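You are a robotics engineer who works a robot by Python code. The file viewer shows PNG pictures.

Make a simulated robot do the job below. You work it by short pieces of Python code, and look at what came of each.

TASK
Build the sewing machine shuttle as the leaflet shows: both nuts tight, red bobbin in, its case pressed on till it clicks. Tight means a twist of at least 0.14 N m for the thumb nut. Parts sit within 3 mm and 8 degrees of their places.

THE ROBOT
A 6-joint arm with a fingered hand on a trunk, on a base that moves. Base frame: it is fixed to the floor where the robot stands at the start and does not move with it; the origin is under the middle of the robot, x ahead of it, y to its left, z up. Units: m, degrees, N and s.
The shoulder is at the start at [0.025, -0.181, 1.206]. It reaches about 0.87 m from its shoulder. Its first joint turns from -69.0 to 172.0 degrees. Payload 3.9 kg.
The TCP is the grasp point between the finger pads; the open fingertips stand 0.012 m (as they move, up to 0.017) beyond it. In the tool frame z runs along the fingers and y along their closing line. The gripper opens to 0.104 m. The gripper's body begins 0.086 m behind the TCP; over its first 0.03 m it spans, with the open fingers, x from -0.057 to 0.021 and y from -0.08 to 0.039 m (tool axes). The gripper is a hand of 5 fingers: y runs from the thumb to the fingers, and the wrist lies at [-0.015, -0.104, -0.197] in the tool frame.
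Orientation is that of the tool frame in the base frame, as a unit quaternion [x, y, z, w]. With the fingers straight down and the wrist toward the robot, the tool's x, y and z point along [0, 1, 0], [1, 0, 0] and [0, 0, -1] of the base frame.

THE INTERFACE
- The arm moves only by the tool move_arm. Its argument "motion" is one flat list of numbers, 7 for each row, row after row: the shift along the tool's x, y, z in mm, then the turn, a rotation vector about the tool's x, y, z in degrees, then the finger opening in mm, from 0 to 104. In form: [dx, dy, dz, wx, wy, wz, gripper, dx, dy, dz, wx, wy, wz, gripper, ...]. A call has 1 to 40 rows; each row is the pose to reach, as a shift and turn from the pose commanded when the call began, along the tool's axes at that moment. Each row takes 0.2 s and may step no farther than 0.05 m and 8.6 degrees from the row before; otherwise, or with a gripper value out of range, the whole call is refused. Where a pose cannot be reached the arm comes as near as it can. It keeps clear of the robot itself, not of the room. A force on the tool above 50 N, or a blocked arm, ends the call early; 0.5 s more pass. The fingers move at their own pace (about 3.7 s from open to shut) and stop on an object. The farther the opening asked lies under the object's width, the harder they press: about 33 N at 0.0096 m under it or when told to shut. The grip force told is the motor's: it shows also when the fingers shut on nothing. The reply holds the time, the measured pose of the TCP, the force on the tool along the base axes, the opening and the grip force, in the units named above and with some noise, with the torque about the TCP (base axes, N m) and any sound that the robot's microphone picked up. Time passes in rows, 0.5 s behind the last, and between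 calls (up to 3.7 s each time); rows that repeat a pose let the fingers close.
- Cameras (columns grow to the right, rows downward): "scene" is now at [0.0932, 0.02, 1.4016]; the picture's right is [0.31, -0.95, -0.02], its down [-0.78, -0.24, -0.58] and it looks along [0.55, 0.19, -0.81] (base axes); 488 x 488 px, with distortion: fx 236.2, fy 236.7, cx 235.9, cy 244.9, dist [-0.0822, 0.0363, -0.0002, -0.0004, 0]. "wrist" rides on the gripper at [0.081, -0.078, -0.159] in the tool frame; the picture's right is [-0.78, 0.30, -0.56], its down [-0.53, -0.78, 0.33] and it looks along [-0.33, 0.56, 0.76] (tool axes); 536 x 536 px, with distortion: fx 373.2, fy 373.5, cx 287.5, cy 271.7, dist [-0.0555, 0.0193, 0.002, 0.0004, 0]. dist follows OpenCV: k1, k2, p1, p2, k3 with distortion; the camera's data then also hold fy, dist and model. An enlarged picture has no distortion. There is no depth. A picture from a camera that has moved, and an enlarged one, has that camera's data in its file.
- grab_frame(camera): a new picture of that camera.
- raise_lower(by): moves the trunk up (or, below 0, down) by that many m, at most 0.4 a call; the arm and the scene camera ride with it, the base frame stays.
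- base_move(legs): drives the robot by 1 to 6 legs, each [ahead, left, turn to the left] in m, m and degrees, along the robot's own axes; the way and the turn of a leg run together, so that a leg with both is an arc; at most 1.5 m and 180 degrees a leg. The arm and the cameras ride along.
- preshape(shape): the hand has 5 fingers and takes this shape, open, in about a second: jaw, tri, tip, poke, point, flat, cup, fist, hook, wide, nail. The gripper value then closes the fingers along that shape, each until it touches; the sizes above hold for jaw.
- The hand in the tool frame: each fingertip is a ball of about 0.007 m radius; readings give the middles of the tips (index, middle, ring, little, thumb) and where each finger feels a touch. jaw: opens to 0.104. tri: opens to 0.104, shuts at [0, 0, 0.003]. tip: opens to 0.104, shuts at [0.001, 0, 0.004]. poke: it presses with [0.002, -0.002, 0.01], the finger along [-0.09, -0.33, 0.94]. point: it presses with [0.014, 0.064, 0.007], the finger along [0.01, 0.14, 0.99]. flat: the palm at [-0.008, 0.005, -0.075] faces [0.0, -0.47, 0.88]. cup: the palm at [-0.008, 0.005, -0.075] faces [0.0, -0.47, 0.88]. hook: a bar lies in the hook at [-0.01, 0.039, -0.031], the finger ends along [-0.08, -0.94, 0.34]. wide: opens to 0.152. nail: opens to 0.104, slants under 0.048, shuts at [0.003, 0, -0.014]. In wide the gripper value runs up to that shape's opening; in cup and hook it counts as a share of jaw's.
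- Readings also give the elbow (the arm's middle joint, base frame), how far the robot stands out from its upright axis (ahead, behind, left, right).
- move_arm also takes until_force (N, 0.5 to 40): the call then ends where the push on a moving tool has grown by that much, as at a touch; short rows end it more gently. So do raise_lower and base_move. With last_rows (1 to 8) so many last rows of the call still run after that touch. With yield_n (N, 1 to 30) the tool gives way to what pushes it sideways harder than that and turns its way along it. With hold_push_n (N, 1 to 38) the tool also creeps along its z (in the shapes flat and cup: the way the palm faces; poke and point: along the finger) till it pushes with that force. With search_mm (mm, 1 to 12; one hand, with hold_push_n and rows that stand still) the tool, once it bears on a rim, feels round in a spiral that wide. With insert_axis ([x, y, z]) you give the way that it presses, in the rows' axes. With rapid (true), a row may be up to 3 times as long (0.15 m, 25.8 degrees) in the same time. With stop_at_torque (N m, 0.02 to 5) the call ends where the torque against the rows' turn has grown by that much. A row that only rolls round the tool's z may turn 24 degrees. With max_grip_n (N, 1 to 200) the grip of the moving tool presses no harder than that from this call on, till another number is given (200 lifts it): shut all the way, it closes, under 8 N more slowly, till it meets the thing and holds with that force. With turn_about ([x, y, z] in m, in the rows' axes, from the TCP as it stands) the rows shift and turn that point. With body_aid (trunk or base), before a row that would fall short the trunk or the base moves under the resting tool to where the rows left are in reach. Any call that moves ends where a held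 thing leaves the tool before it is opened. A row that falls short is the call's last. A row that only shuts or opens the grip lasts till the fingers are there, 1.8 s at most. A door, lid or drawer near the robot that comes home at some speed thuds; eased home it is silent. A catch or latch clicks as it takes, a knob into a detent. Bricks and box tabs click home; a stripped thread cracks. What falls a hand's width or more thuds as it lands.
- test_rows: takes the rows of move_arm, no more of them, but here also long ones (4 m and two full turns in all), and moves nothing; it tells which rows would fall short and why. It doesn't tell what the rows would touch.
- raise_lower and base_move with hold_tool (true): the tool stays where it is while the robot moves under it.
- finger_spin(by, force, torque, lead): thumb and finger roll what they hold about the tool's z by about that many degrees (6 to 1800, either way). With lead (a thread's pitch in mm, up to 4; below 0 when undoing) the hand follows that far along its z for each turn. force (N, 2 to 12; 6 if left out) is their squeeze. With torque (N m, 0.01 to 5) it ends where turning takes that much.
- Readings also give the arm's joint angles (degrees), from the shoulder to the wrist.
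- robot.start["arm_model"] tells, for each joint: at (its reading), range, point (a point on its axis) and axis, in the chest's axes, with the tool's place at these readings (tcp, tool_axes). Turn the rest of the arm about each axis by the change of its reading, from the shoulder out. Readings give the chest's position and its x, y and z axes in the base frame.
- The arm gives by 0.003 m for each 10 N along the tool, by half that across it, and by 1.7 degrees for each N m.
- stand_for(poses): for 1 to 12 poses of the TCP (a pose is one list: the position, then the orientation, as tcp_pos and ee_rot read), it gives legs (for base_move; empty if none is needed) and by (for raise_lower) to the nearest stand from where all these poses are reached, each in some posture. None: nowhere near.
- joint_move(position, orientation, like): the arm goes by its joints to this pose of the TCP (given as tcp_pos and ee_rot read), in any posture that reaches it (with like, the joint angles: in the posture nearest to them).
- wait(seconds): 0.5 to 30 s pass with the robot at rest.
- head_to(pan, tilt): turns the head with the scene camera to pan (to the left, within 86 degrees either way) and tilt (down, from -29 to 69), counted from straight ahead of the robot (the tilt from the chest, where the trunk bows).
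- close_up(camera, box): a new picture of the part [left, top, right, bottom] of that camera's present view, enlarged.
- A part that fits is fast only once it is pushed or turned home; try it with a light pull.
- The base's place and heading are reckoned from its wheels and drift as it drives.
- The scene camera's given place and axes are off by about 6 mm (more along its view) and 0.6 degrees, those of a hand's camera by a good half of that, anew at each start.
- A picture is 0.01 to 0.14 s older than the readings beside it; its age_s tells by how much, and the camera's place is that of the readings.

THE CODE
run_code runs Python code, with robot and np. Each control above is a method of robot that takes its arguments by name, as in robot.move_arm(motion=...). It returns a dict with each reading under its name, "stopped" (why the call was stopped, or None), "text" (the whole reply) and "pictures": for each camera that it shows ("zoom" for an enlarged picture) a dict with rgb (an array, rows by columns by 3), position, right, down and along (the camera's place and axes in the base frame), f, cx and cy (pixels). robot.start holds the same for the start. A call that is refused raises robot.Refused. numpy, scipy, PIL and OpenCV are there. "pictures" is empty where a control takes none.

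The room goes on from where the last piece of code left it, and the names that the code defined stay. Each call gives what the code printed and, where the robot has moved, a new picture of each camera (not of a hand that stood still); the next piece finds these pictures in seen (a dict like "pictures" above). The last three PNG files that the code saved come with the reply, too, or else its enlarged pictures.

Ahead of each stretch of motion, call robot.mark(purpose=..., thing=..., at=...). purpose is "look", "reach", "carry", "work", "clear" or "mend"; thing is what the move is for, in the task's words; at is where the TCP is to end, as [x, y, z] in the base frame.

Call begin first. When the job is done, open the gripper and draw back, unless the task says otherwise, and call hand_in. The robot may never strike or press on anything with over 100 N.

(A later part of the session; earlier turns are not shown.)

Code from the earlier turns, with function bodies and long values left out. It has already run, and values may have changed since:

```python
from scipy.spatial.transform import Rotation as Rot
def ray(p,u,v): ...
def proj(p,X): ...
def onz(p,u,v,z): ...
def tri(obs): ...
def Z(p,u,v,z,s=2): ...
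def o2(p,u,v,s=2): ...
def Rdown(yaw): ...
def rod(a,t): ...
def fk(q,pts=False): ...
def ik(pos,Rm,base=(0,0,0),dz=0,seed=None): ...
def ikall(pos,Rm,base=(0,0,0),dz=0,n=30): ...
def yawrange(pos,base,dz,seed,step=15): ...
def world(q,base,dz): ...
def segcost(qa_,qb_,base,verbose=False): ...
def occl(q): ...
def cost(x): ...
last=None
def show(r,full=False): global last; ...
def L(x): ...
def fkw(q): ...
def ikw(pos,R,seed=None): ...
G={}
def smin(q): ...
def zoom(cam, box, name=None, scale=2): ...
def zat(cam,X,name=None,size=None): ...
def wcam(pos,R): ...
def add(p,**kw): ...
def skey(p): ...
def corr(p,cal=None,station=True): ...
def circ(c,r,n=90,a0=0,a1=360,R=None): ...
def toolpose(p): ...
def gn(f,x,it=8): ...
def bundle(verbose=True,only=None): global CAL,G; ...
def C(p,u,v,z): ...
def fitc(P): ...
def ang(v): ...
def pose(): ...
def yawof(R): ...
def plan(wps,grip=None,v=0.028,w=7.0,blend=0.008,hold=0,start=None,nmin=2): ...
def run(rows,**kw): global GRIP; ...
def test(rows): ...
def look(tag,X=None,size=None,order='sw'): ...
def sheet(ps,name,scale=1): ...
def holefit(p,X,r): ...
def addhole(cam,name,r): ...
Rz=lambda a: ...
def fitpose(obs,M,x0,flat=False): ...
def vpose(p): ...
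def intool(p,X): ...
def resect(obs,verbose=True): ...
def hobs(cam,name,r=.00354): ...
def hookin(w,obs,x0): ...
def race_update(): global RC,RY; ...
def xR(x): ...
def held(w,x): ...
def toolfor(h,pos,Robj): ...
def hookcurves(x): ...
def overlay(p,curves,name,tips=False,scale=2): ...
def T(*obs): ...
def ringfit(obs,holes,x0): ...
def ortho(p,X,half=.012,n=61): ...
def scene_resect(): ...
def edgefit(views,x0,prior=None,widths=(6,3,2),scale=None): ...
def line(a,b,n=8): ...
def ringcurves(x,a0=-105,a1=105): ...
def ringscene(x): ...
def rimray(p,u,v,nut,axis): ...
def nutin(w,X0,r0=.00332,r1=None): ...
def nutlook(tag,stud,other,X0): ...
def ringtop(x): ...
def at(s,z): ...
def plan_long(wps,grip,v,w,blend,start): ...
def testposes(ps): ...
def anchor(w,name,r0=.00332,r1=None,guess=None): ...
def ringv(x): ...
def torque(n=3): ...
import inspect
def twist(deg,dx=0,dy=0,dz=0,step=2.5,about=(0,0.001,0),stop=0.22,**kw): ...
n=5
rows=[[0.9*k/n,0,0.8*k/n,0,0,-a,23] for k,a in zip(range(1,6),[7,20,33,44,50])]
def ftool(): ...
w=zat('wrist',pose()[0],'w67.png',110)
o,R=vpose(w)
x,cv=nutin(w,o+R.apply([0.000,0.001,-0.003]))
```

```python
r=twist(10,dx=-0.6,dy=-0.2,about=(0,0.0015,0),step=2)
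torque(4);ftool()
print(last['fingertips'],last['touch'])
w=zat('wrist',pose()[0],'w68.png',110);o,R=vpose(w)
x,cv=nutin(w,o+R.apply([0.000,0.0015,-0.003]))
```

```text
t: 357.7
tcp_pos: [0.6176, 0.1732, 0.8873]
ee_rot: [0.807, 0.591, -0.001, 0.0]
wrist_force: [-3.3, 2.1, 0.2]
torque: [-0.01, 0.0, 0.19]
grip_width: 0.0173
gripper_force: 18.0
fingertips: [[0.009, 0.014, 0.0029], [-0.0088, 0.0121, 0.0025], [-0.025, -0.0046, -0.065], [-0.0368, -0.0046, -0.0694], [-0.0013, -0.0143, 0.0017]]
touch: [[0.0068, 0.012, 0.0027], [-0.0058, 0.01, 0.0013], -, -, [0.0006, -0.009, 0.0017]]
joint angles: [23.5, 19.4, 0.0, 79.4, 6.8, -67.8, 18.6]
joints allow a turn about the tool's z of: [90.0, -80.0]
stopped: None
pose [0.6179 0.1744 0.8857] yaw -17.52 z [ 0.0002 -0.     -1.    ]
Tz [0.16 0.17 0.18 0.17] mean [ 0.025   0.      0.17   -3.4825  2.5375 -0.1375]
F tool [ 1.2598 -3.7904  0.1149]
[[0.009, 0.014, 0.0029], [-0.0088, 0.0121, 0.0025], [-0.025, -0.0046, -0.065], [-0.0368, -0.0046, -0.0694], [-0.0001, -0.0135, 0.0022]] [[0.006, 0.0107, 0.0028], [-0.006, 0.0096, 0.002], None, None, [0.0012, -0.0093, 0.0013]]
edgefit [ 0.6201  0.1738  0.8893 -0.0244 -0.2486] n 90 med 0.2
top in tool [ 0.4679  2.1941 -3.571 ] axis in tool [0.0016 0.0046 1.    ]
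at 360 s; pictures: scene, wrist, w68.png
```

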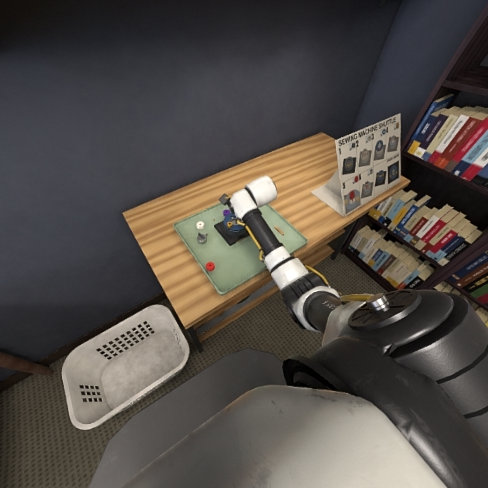

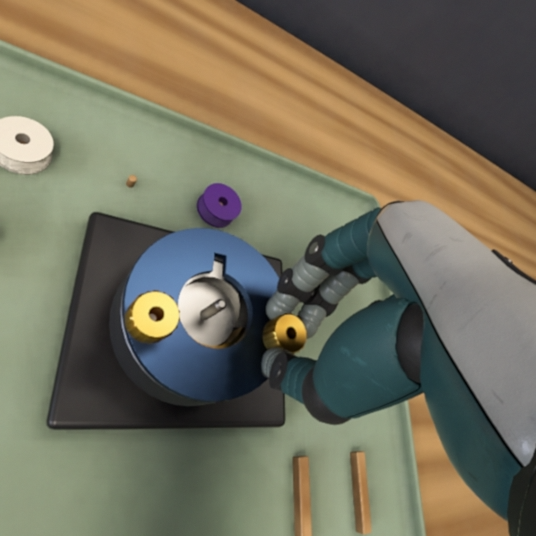

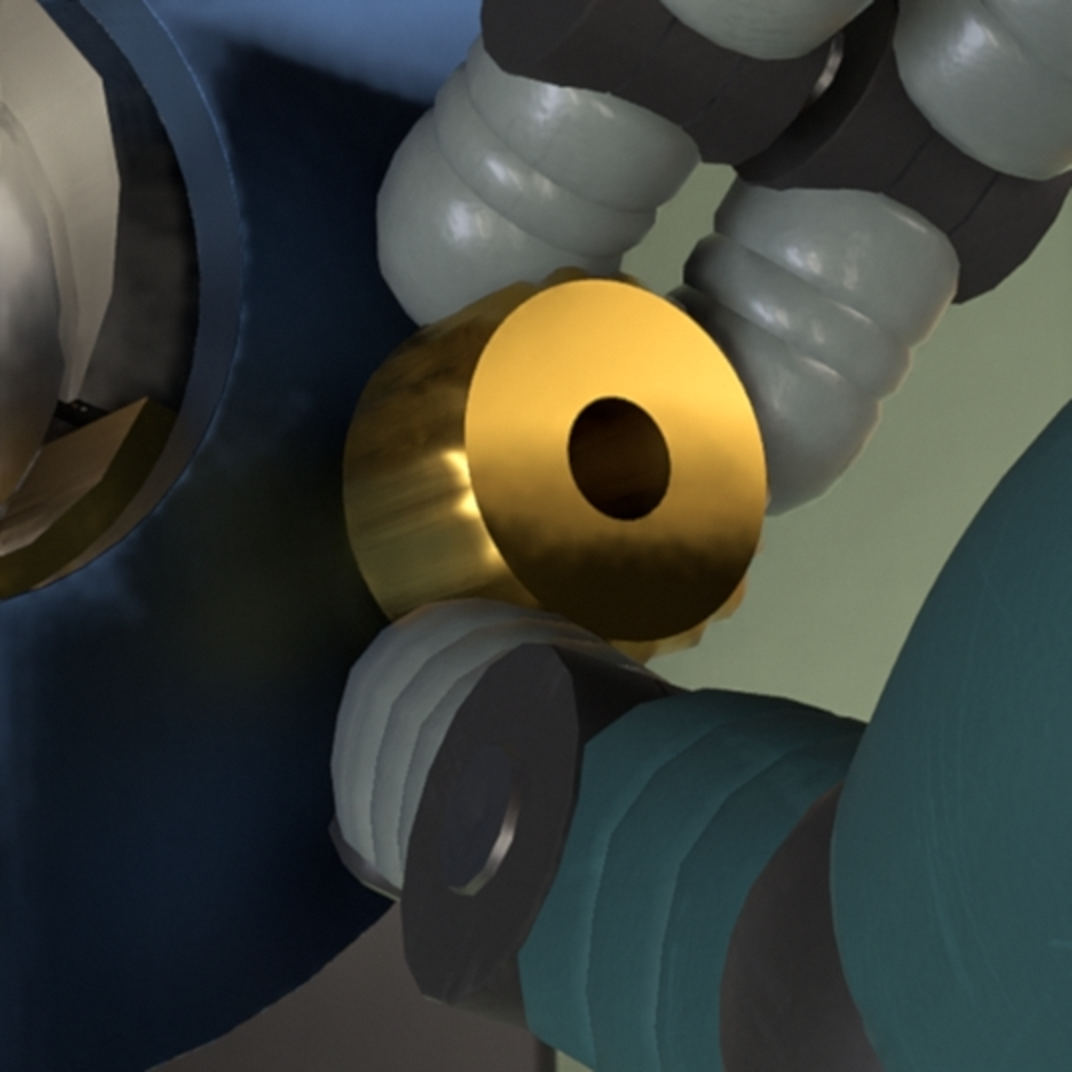

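```python
r=twist(6,dx=-0.4,about=(0.0004,0.002,0),step=2)
torque(3);ftool()
print(last['fingertips'],last['touch'])
sr=zat('scene',G['red'],'sred.png')
sc=zat('scene',np.array([0.643,0.343,0.845]),'scase.png')
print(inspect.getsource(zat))
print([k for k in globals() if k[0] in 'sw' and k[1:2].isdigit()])
```

```text
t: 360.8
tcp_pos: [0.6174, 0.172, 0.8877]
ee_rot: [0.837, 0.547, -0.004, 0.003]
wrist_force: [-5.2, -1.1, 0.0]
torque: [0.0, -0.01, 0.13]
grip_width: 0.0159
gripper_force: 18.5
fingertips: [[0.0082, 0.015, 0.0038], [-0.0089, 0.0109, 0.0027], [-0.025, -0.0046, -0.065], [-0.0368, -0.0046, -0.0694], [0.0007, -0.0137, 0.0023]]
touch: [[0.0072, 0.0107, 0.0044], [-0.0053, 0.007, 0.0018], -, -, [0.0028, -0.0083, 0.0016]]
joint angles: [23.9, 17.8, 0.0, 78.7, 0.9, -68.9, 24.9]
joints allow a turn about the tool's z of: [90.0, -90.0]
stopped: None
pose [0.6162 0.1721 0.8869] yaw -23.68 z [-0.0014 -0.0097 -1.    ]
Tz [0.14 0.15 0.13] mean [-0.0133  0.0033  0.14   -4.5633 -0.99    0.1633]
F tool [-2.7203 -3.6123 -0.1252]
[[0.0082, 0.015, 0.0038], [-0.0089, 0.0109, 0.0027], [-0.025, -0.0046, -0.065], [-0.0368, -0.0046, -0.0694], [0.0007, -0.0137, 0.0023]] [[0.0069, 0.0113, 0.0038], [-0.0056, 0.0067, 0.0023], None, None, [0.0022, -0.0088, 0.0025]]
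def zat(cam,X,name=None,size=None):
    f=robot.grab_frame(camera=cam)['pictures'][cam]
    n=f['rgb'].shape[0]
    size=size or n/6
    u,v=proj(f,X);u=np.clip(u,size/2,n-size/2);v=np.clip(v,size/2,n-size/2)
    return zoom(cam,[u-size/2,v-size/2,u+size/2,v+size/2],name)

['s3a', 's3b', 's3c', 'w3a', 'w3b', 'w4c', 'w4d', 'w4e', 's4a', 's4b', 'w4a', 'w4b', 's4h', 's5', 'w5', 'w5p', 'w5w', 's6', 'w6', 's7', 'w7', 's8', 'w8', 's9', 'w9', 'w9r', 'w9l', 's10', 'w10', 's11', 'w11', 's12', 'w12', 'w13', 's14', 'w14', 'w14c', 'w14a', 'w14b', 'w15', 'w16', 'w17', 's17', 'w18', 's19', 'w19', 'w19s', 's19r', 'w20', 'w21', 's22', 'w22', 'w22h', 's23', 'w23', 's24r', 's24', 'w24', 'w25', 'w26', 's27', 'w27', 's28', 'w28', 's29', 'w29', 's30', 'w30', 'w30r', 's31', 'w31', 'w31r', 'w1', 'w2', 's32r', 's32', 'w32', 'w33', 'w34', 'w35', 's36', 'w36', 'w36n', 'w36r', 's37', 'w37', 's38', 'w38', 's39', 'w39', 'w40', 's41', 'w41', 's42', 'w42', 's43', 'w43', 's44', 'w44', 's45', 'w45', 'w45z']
at 362 s; pictures: scene, wrist, sred.png, scase.png
```

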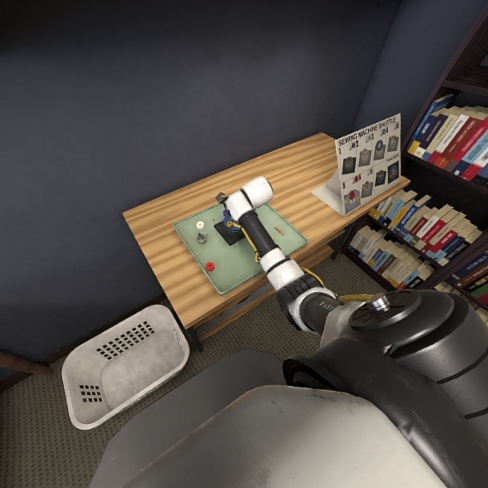

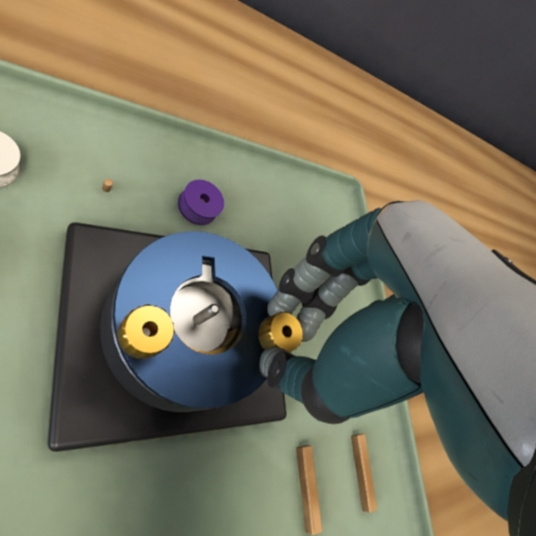

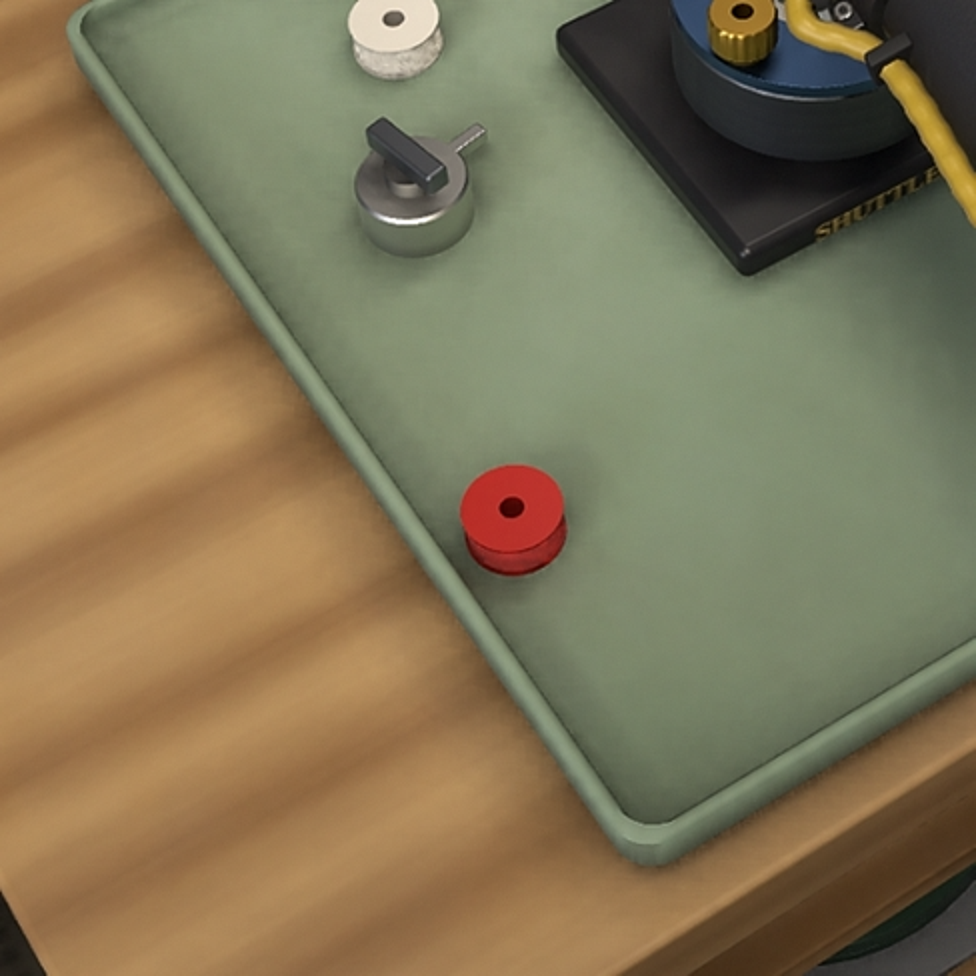

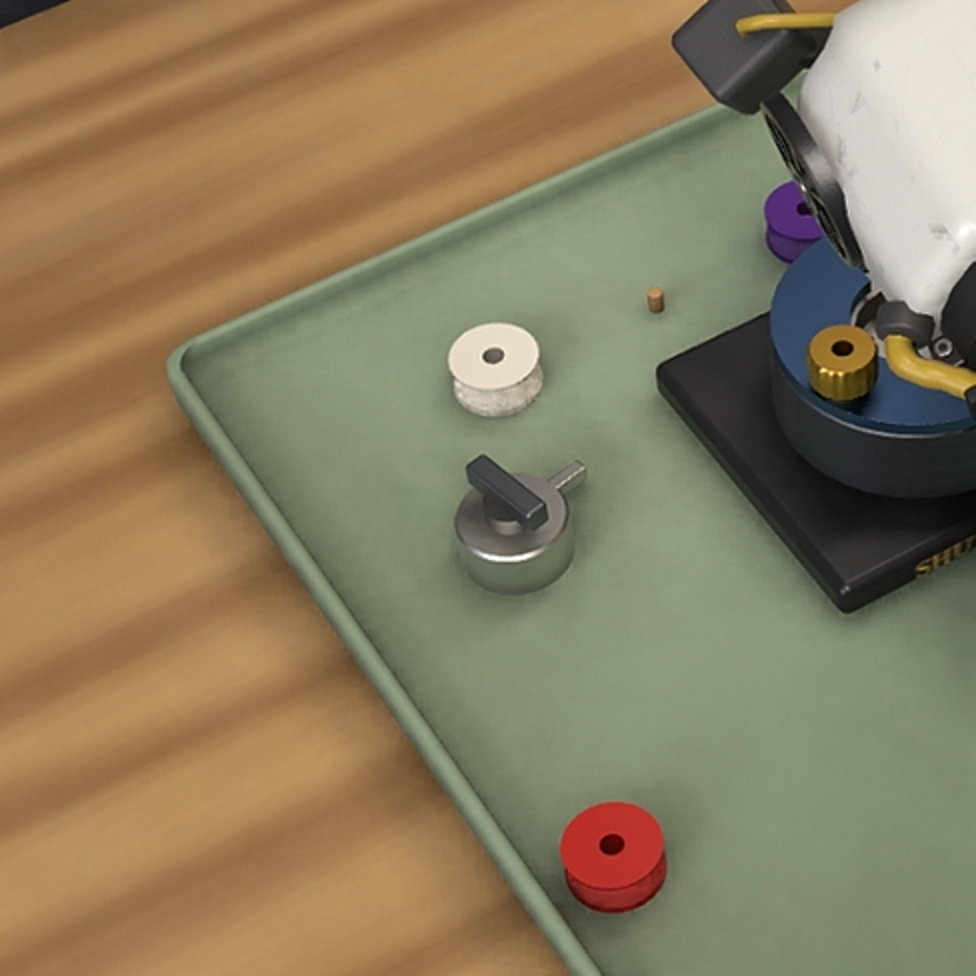

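```python
a=C(sr,300,378,0.838);b=C(sr,520,678,0.838);c=C(sr,512,507,0.8395)
d=(a-b)/np.linalg.norm(a-b);n=np.array([-d[1],d[0],0])
print(a,b,c,ang(d),(a-c)@n)
print(np.linalg.norm(C(sr,461,513,0.8395)-C(sr,564,504,0.8395)))
```

```text
[0.5928 0.4025 0.838 ] [0.471 0.389 0.838] [0.5209 0.3678 0.8395] 6.313606219179933 0.026554898283916037
0.02892207520557936
at 362 s; pictures: none, as the robot has not moved
```

```python
robot.mark(purpose='clear',thing='right thumb nut',at=[0.618,0.173,0.92])
run([[0,0,0,0,0,0,25]])
p,R=pose()
RB=Rdown(3)
tgt=G['red']+[0,0,0.024]-RB.apply([0,0.001,0])
robot.mark(purpose='reach',thing='red bobbin',at=L(G['red']))
rows=plan([(p+[0,0,0.036],None),([0.555,0.31,0.92],Rdown(-3)),(tgt+[0,0,0.018],RB),(tgt,None)],grip=lambda s:25 if s<0.2 else 38,v=0.024,blend=0.005)
test(rows)
run(rows)
s70,w70=look('70',G['red'],130)
o,R=vpose(w70)
x,cv=nutin(w70,G['red'],0.00354,0.0145);overlay(w70,cv,'w70.png')
print(holefit(w70,x[:3],0.0145),holefit(w70,x[:3],0.00354))
```

```text
t: 364.2
tcp_pos: [0.6176, 0.1721, 0.888]
ee_rot: [0.836, 0.549, -0.005, 0.002]
wrist_force: [0.5, 0.8, -1.3]
mean force: [-0.63, 0.11, -0.05]
torque: [-0.03, 0.02, 0.01]
grip_width: 0.0262
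gripper_force: 0.0
fingertips: [[0.0086, 0.0196, 0.0042], [-0.0091, 0.0176, 0.0029], [-0.0246, -0.0075, -0.0616], [-0.0364, -0.0072, -0.0671], [0.0012, -0.0211, 0.0014]]
joint angles: [23.8, 17.9, 0.0, 78.9, 1.3, -69.0, 24.6]
joints allow a turn about the tool's z of: [90.0, -90.0]
stopped: None
pose [0.6167 0.1718 0.8869] yaw -23.51 z [-0.004 -0.009 -1.   ]
would fall short: row 13, 14 (row 13: the arm would meet the robot's body; short by 0.013 m and 0.0 degrees; the last pose is in reach with the trunk moved by -0.1 m; with body_aid the robot looks for a place from which the rows are in reach)
fingertips at the last pose, as now bent (base frame): [[0.543, 0.378, 0.861], [0.543, 0.361, 0.862], [0.518, 0.344, 0.926], [0.519, 0.332, 0.932], [0.504, 0.369, 0.863]]
t: 367.8
tcp_pos: [0.5259, 0.3654, 0.8855]
ee_rot: [0.696, 0.718, 0.003, 0.001]
wrist_force: [-0.7, 0.0, -0.3]
torque: [0.03, 0.01, 0.03]
grip_width: 0.0351
gripper_force: 0.1
fingertips: [[0.0087, 0.0261, 0.0042], [-0.0096, 0.0255, 0.0034], [-0.0244, -0.0065, -0.0557], [-0.0376, -0.0076, -0.0621], [0.0, -0.0259, 0.0032]]
joint angles: [8.4, -4.9, 0.0, 106.1, -5.5, -76.7, 0.3]
out of reach, approached as far as the arm can: row 13 (row 13: the arm would meet the robot's body; short by 0.013 m and 0.0 degrees)
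joints allow a turn about the tool's z of: [10.0, -100.0]
stopped: None
pose [0.5265 0.3655 0.8834] yaw 1.91 z [ 0.0069  0.0011 -1.    ]
edgefit [ 0.5201  0.3677  0.8389 -0.2998 -0.166 ] n 88 med 0.2
top in tool [ 2.3451 -6.6185 44.4774] axis in tool [-0.0062 -0.0043  1.    ]
(array([0.5201, 0.3677, 0.8389]), np.float64(0.014520223701999919), np.float64(0.03115898177015394), array([279.9548, 261.2931])) (array([0.5201, 0.3677, 0.8389]), np.float64(0.0035061519067633527), np.float64(0.021272100454481493), array([280.1376, 261.3994]))
at 368 s; pictures: scene, wrist, s70.png, w70.png
```

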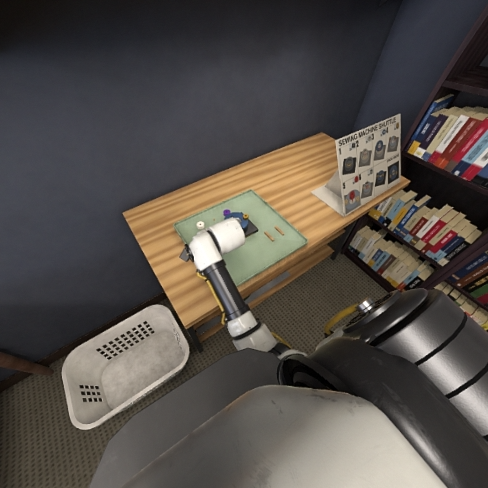

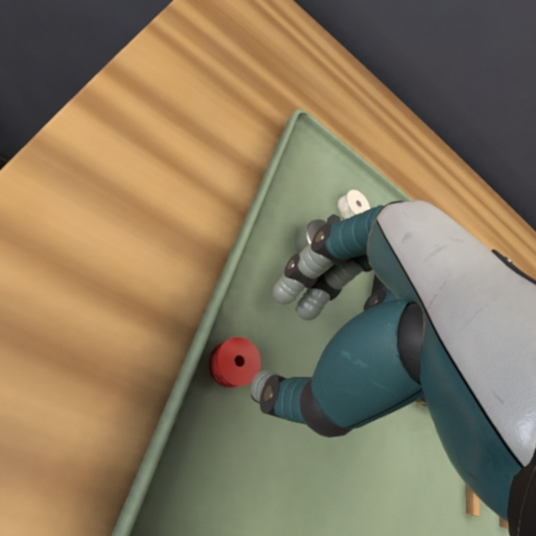

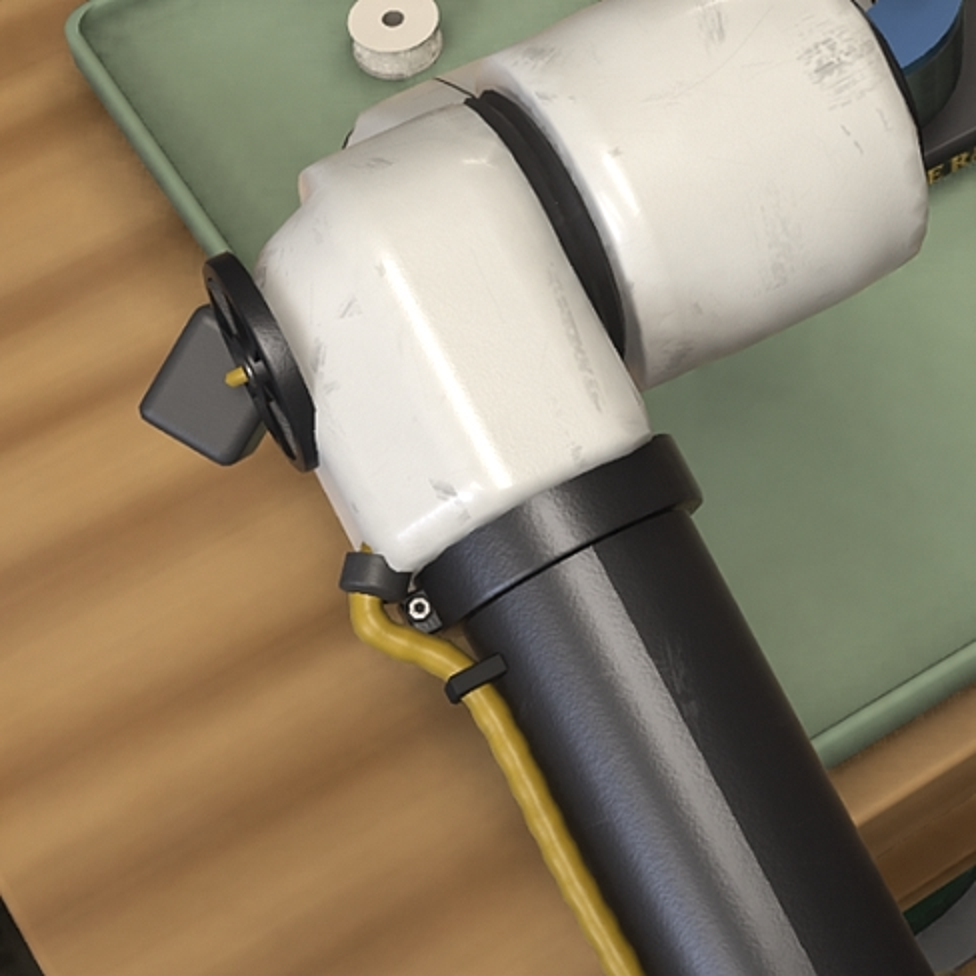

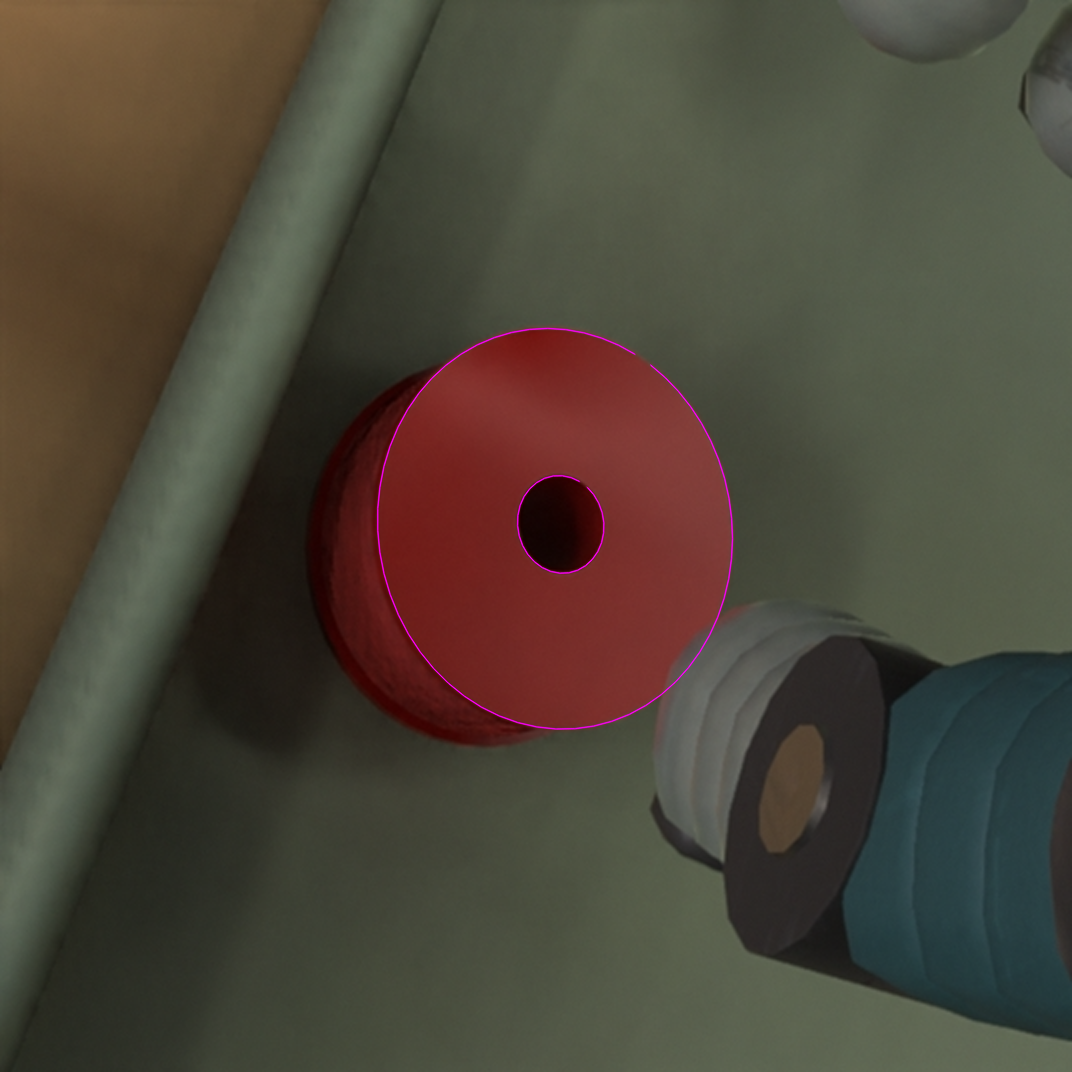

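```python
Xb=x[:3].copy()
for Y in [6,8,10,12,14,16]:
    Rg=Rdown(Y);g=Xb+[0,0,0.0003]-Rg.apply([0,0.001,0])
    rows=plan([(g+[0,0,0.022],Rg),(g,None)],grip=36,v=0.012,w=4,blend=0.004,start=vpose(w70))
    print(Y);test(rows)
for Y in [-72]:
    rows=plan([([0.63,0.21,0.92],Rdown(4)),([0.643,0.343,0.91],Rdown(Y)),([0.643,0.343,0.855],None)],v=0.04,w=8)
    test(rows)
```

```text
6
every row is in reach
fingertips at the last pose, as now bent (base frame): [[0.544, 0.379, 0.837], [0.546, 0.361, 0.837], [0.515, 0.342, 0.896], [0.516, 0.33, 0.903], [0.493, 0.364, 0.838]]
8
every row is in reach
fingertips at the last pose, as now bent (base frame): [[0.544, 0.38, 0.837], [0.546, 0.362, 0.837], [0.516, 0.341, 0.896], [0.517, 0.329, 0.903], [0.493, 0.363, 0.838]]
10
every row is in reach
fingertips at the last pose, as now bent (base frame): [[0.544, 0.381, 0.837], [0.547, 0.363, 0.837], [0.517, 0.341, 0.896], [0.518, 0.329, 0.903], [0.493, 0.363, 0.838]]
12
every row is in reach
fingertips at the last pose, as now bent (base frame): [[0.543, 0.381, 0.837], [0.547, 0.364, 0.837], [0.518, 0.341, 0.896], [0.52, 0.329, 0.903], [0.493, 0.362, 0.838]]
14
every row is in reach
fingertips at the last pose, as now bent (base frame): [[0.543, 0.382, 0.837], [0.547, 0.365, 0.837], [0.519, 0.341, 0.896], [0.521, 0.329, 0.903], [0.493, 0.361, 0.838]]
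16
every row is in reach
fingertips at the last pose, as now bent (base frame): [[0.542, 0.383, 0.837], [0.547, 0.366, 0.837], [0.52, 0.341, 0.896], [0.522, 0.329, 0.903], [0.494, 0.36, 0.838]]
every row is in reach
fingertips at the last pose, as now bent (base frame): [[0.66, 0.321, 0.852], [0.643, 0.315, 0.852], [0.618, 0.342, 0.911], [0.606, 0.339, 0.918], [0.635, 0.368, 0.853]]
at 368 s; pictures: scene, wrist
```

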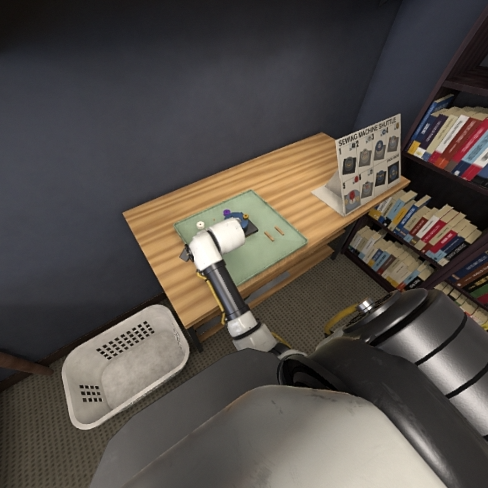

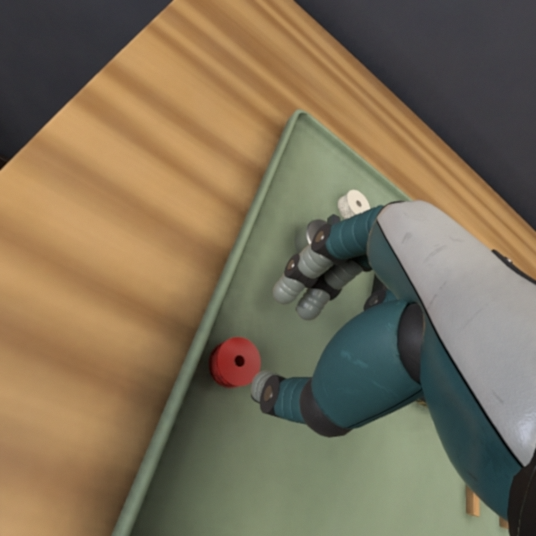

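```python
Rg=Rdown(9);g=Xb+[0,0,0.003]-Rg.apply([0,0.001,0])
rows=plan([(g+[0,0,0.020],Rg),(g,None)],grip=38,v=0.012,w=4,blend=0.004,start=vpose(w70))
run(rows,until_force=3)
w71=zat('wrist',pose()[0],'w71.png',130);o,R=vpose(w71)
x,cv=nutin(w71,o+R.apply([0,0.001,0.003]),0.00351,0.01452);overlay(w71,cv,'w71.png')
```

```text
t: 370.1
tcp_pos: [0.5192, 0.3669, 0.844]
ee_rot: [0.65, 0.76, -0.001, -0.002]
wrist_force: [0.6, -0.2, 0.2]
torque: [-0.01, -0.02, -0.04]
grip_width: 0.0351
gripper_force: 0.1
fingertips: [[0.0087, 0.0261, 0.0042], [-0.0096, 0.0255, 0.0034], [-0.0244, -0.0065, -0.0557], [-0.0376, -0.0076, -0.0621], [0.0, -0.0259, 0.0032]]
joint angles: [5.7, -2.6, 0.0, 102.3, 0.7, -71.0, -5.8]
joints allow a turn about the tool's z of: [0.0, -110.0]
stopped: None
pose [0.5196 0.367  0.8427] yaw 8.82 z [-0.0027 -0.     -1.    ]
edgefit [ 0.5209  0.3676  0.8396  0.3669 -0.2459] n 86 med 0.19
top in tool [0.3073 1.4123 3.0302] axis in tool [0.0053 0.0079 1.    ]
at 370 s; pictures: scene, wrist, w71.png
```

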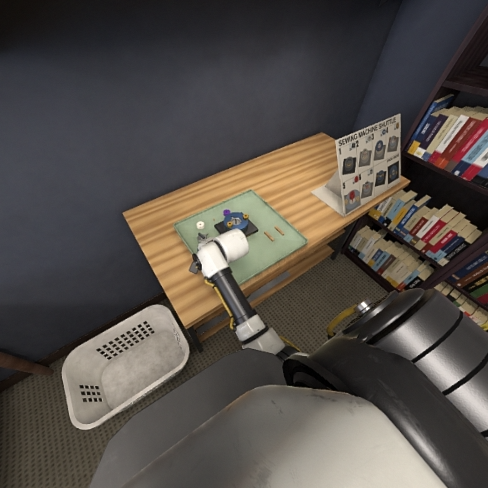

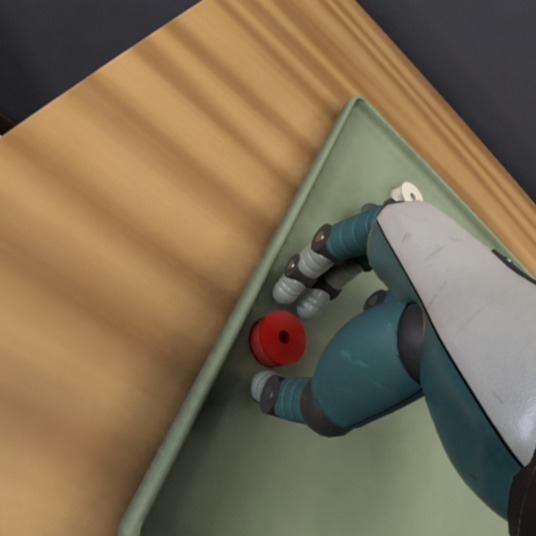

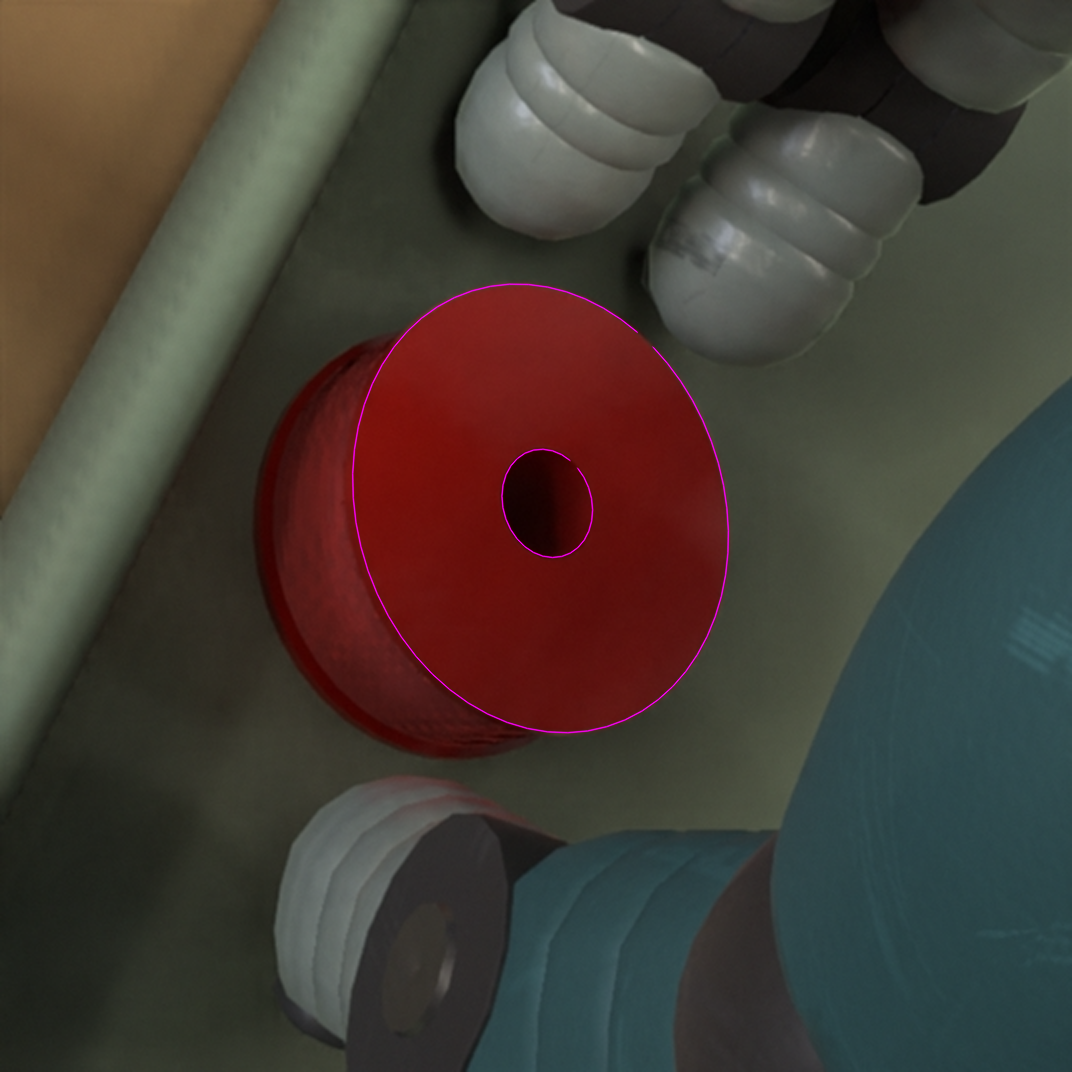

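```python
run([[0.2,0.3,2.0,0,0,0,38],[0.3,0.5,3.6,0,0,0,38]],until_force=2)
run([[0,0,0,0,0,0,30]]+[[0,0,0,0,0,0,15]]*3,max_grip_n=8)
w72=zat('wrist',pose()[0],'w72.png',130);o,R=vpose(w72)
x,cv=nutin(w72,o+R.apply([0,0.001,-0.0005]),0.00351,0.01452);overlay(w72,cv,'w72.png')
```

```text
t: 370.9
tcp_pos: [0.5215, 0.368, 0.8403]
ee_rot: [0.65, 0.76, -0.001, -0.002]
wrist_force: [-0.6, 0.4, 0.5]
torque: [-0.02, 0.05, 0.01]
grip_width: 0.0354
gripper_force: 0.1
fingertips: [[0.0087, 0.0261, 0.0042], [-0.0095, 0.0251, 0.0037], [-0.0244, -0.0065, -0.0557], [-0.0376, -0.0076, -0.0621], [0.0, -0.0259, 0.0032]]
touch: [-, -, -, -, [0.004, -0.0307, 0.0119]]
joint angles: [5.8, -2.7, 0.0, 101.6, 0.7, -70.4, -5.8]
joints allow a turn about the tool's z of: [0.0, -110.0]
stopped: None
pose [0.5204 0.3688 0.8386] yaw 8.84 z [-0.0033 -0.0011 -1.    ]
t: 373.0
tcp_pos: [0.5218, 0.3678, 0.8402]
ee_rot: [0.65, 0.76, -0.001, -0.002]
wrist_force: [-0.6, -0.2, 0.3]
mean force: [-0.05, 0.09, 0.29]
torque: [-0.03, 0.02, -0.01]
grip_width: 0.0246
gripper_force: 8.7
fingertips: [[0.0092, 0.0192, 0.0038], [-0.0089, 0.0195, 0.0027], [-0.0244, -0.0067, -0.0624], [-0.0362, -0.0072, -0.0683], [0.0001, -0.0176, 0.0028]]
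touch: [[0.0064, 0.0155, 0.0044], [-0.0065, 0.015, 0.0027], -, -, [0.0004, -0.0127, 0.0034]]
joint angles: [5.8, -2.7, 0.0, 101.6, 0.7, -70.3, -5.8]
joints allow a turn about the tool's z of: [0.0, -110.0]
stopped: None
pose [0.5206 0.3686 0.8384] yaw 8.83 z [-0.0028 -0.0012 -1.    ]
edgefit [ 0.5235  0.3689  0.8388 -0.869  -0.0994] n 74 med 0.19
top in tool [-0.1399  2.9112 -0.3412] axis in tool [-0.0145  0.0023  0.9999]
at 373 s; pictures: scene, wrist, w72.png
```

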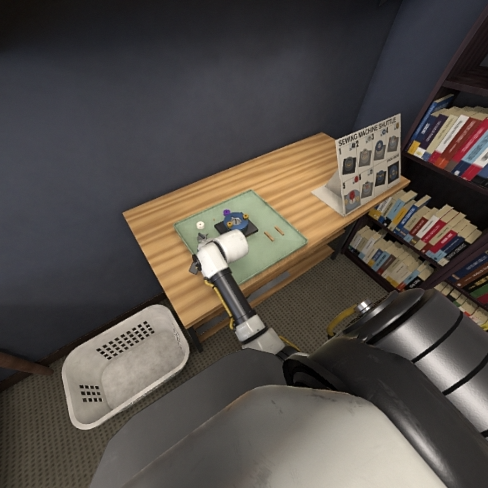

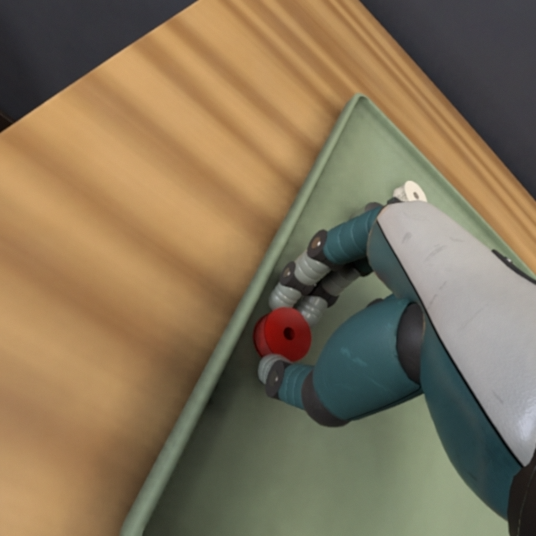

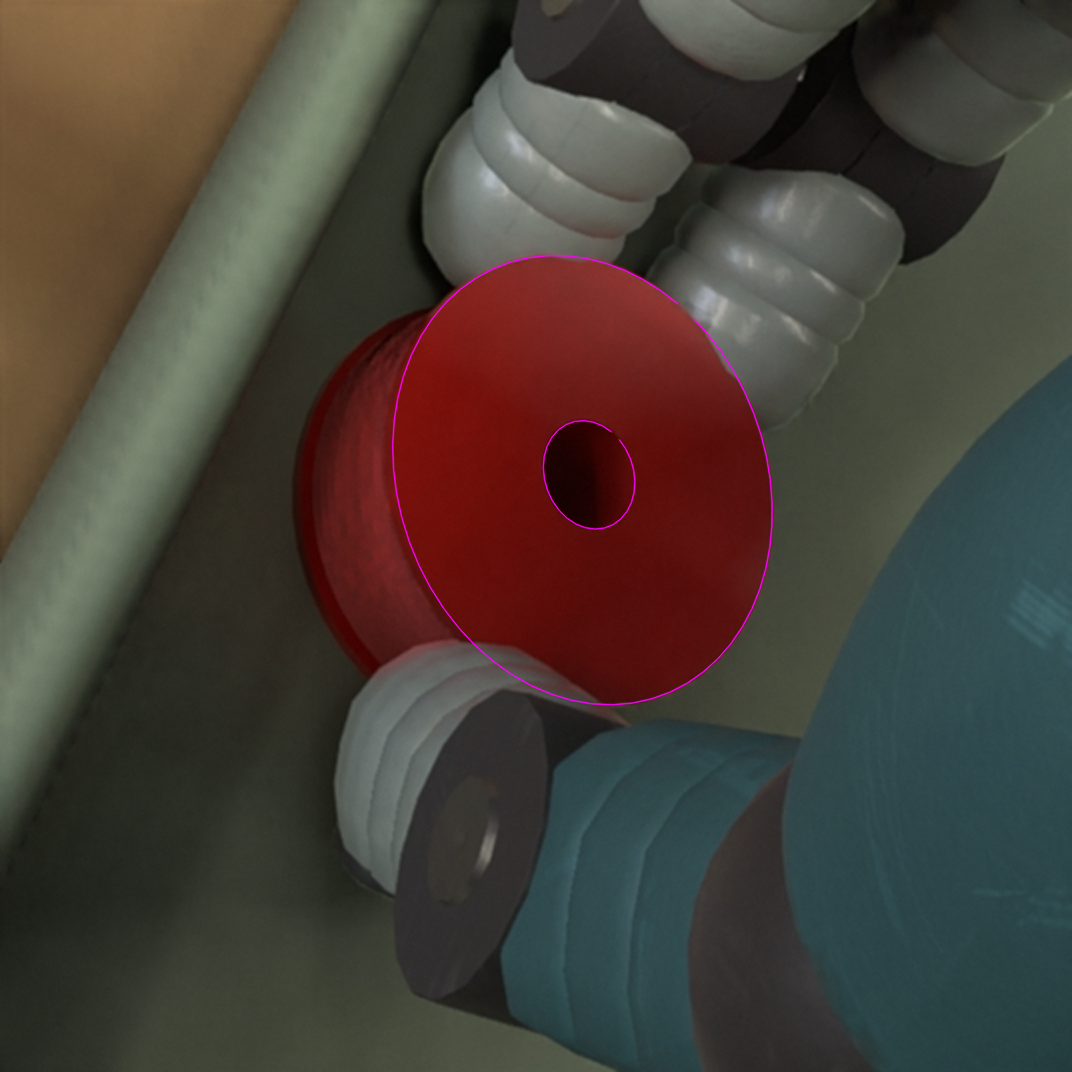

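```python
p,R=pose()
RP=Rdown(6)
hb=intool(w72,x[:3])
tgt=G['pin']+[0,0,0.042]-RP.apply(hb)
robot.mark(purpose='carry',thing='red bobbin',at=L(G['pin']+[0,0,0.006]-RP.apply(hb)))
rows=plan([(p+[0,0,0.022],None),([0.55,0.325,0.918],None),(tgt+[-0.02,0.03,0.004],RP),(tgt,RP)],v=0.022,blend=0.007)
t=test(rows)
if t.startswith('every'):
    run(rows)
    s73,w73=look('73',G['pin']+[0,0,0.02],170)
    ob=hobs('wrist','white')+hobs('wrist','purple')+hobs('wrist','nutL',.00332)
    resect(ob);o,R=vpose(w73);print(o)
    x,cv=nutin(w73,o+R.apply(hb),0.00351,0.01452)
    wp=zat('wrist',G['pin']);hp=holefit(wp,G['pin'],.0016);print(hp)
    overlay(w73,cv+[circ(hp[0],.0016)],'w73.png')
```

```text
every row is in reach
fingertips at the last pose, as now bent (base frame): [[0.647, 0.219, 0.919], [0.648, 0.201, 0.92], [0.624, 0.182, 0.985], [0.626, 0.171, 0.991], [0.611, 0.206, 0.92]]
t: 376.5
tcp_pos: [0.6286, 0.2073, 0.9227]
ee_rot: [0.667, 0.745, 0.0, -0.002]
wrist_force: [0.1, 0.1, -0.3]
torque: [0.06, 0.06, -0.02]
grip_width: 0.0231
gripper_force: 8.0
fingertips: [[0.009, 0.0201, 0.0039], [-0.0089, 0.0195, 0.0027], [-0.0249, -0.0043, -0.0666], [-0.0373, -0.0062, -0.0713], [0.0005, -0.0168, 0.0034]]
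touch: [[0.007, 0.0146, 0.0044], [-0.0053, 0.0158, 0.0035], -, -, [0.0012, -0.0111, 0.003]]
joint angles: [27.0, 21.8, 0.0, 83.1, 24.1, -73.4, -5.2]
joints allow a turn about the tool's z of: [120.0, -70.0]
stopped: None
pose [0.63   0.2079 0.9211] yaw 6.31 z [-0.0009  0.004  -1.    ]
resect [-0.21  0.06  0.17 -1.02 -0.09 -0.63] res [-0.7  0.3  0.6  0.7  0.1 -0.7]
[0.6297 0.2078 0.9208]
edgefit [ 0.6332  0.2081  0.9201 -0.7605 -0.2893] n 80 med 0.14
top in tool [-0.0511  3.5321  0.7088] axis in tool [-0.0168  0.0059  0.9998]
(array([0.6303, 0.2095, 0.8802]), np.float64(0.0016066463761684514), np.float64(0.022328129001508764), array([285.2271, 257.2837]))
at 376 s; pictures: scene, wrist, s73.png, w73.png
```

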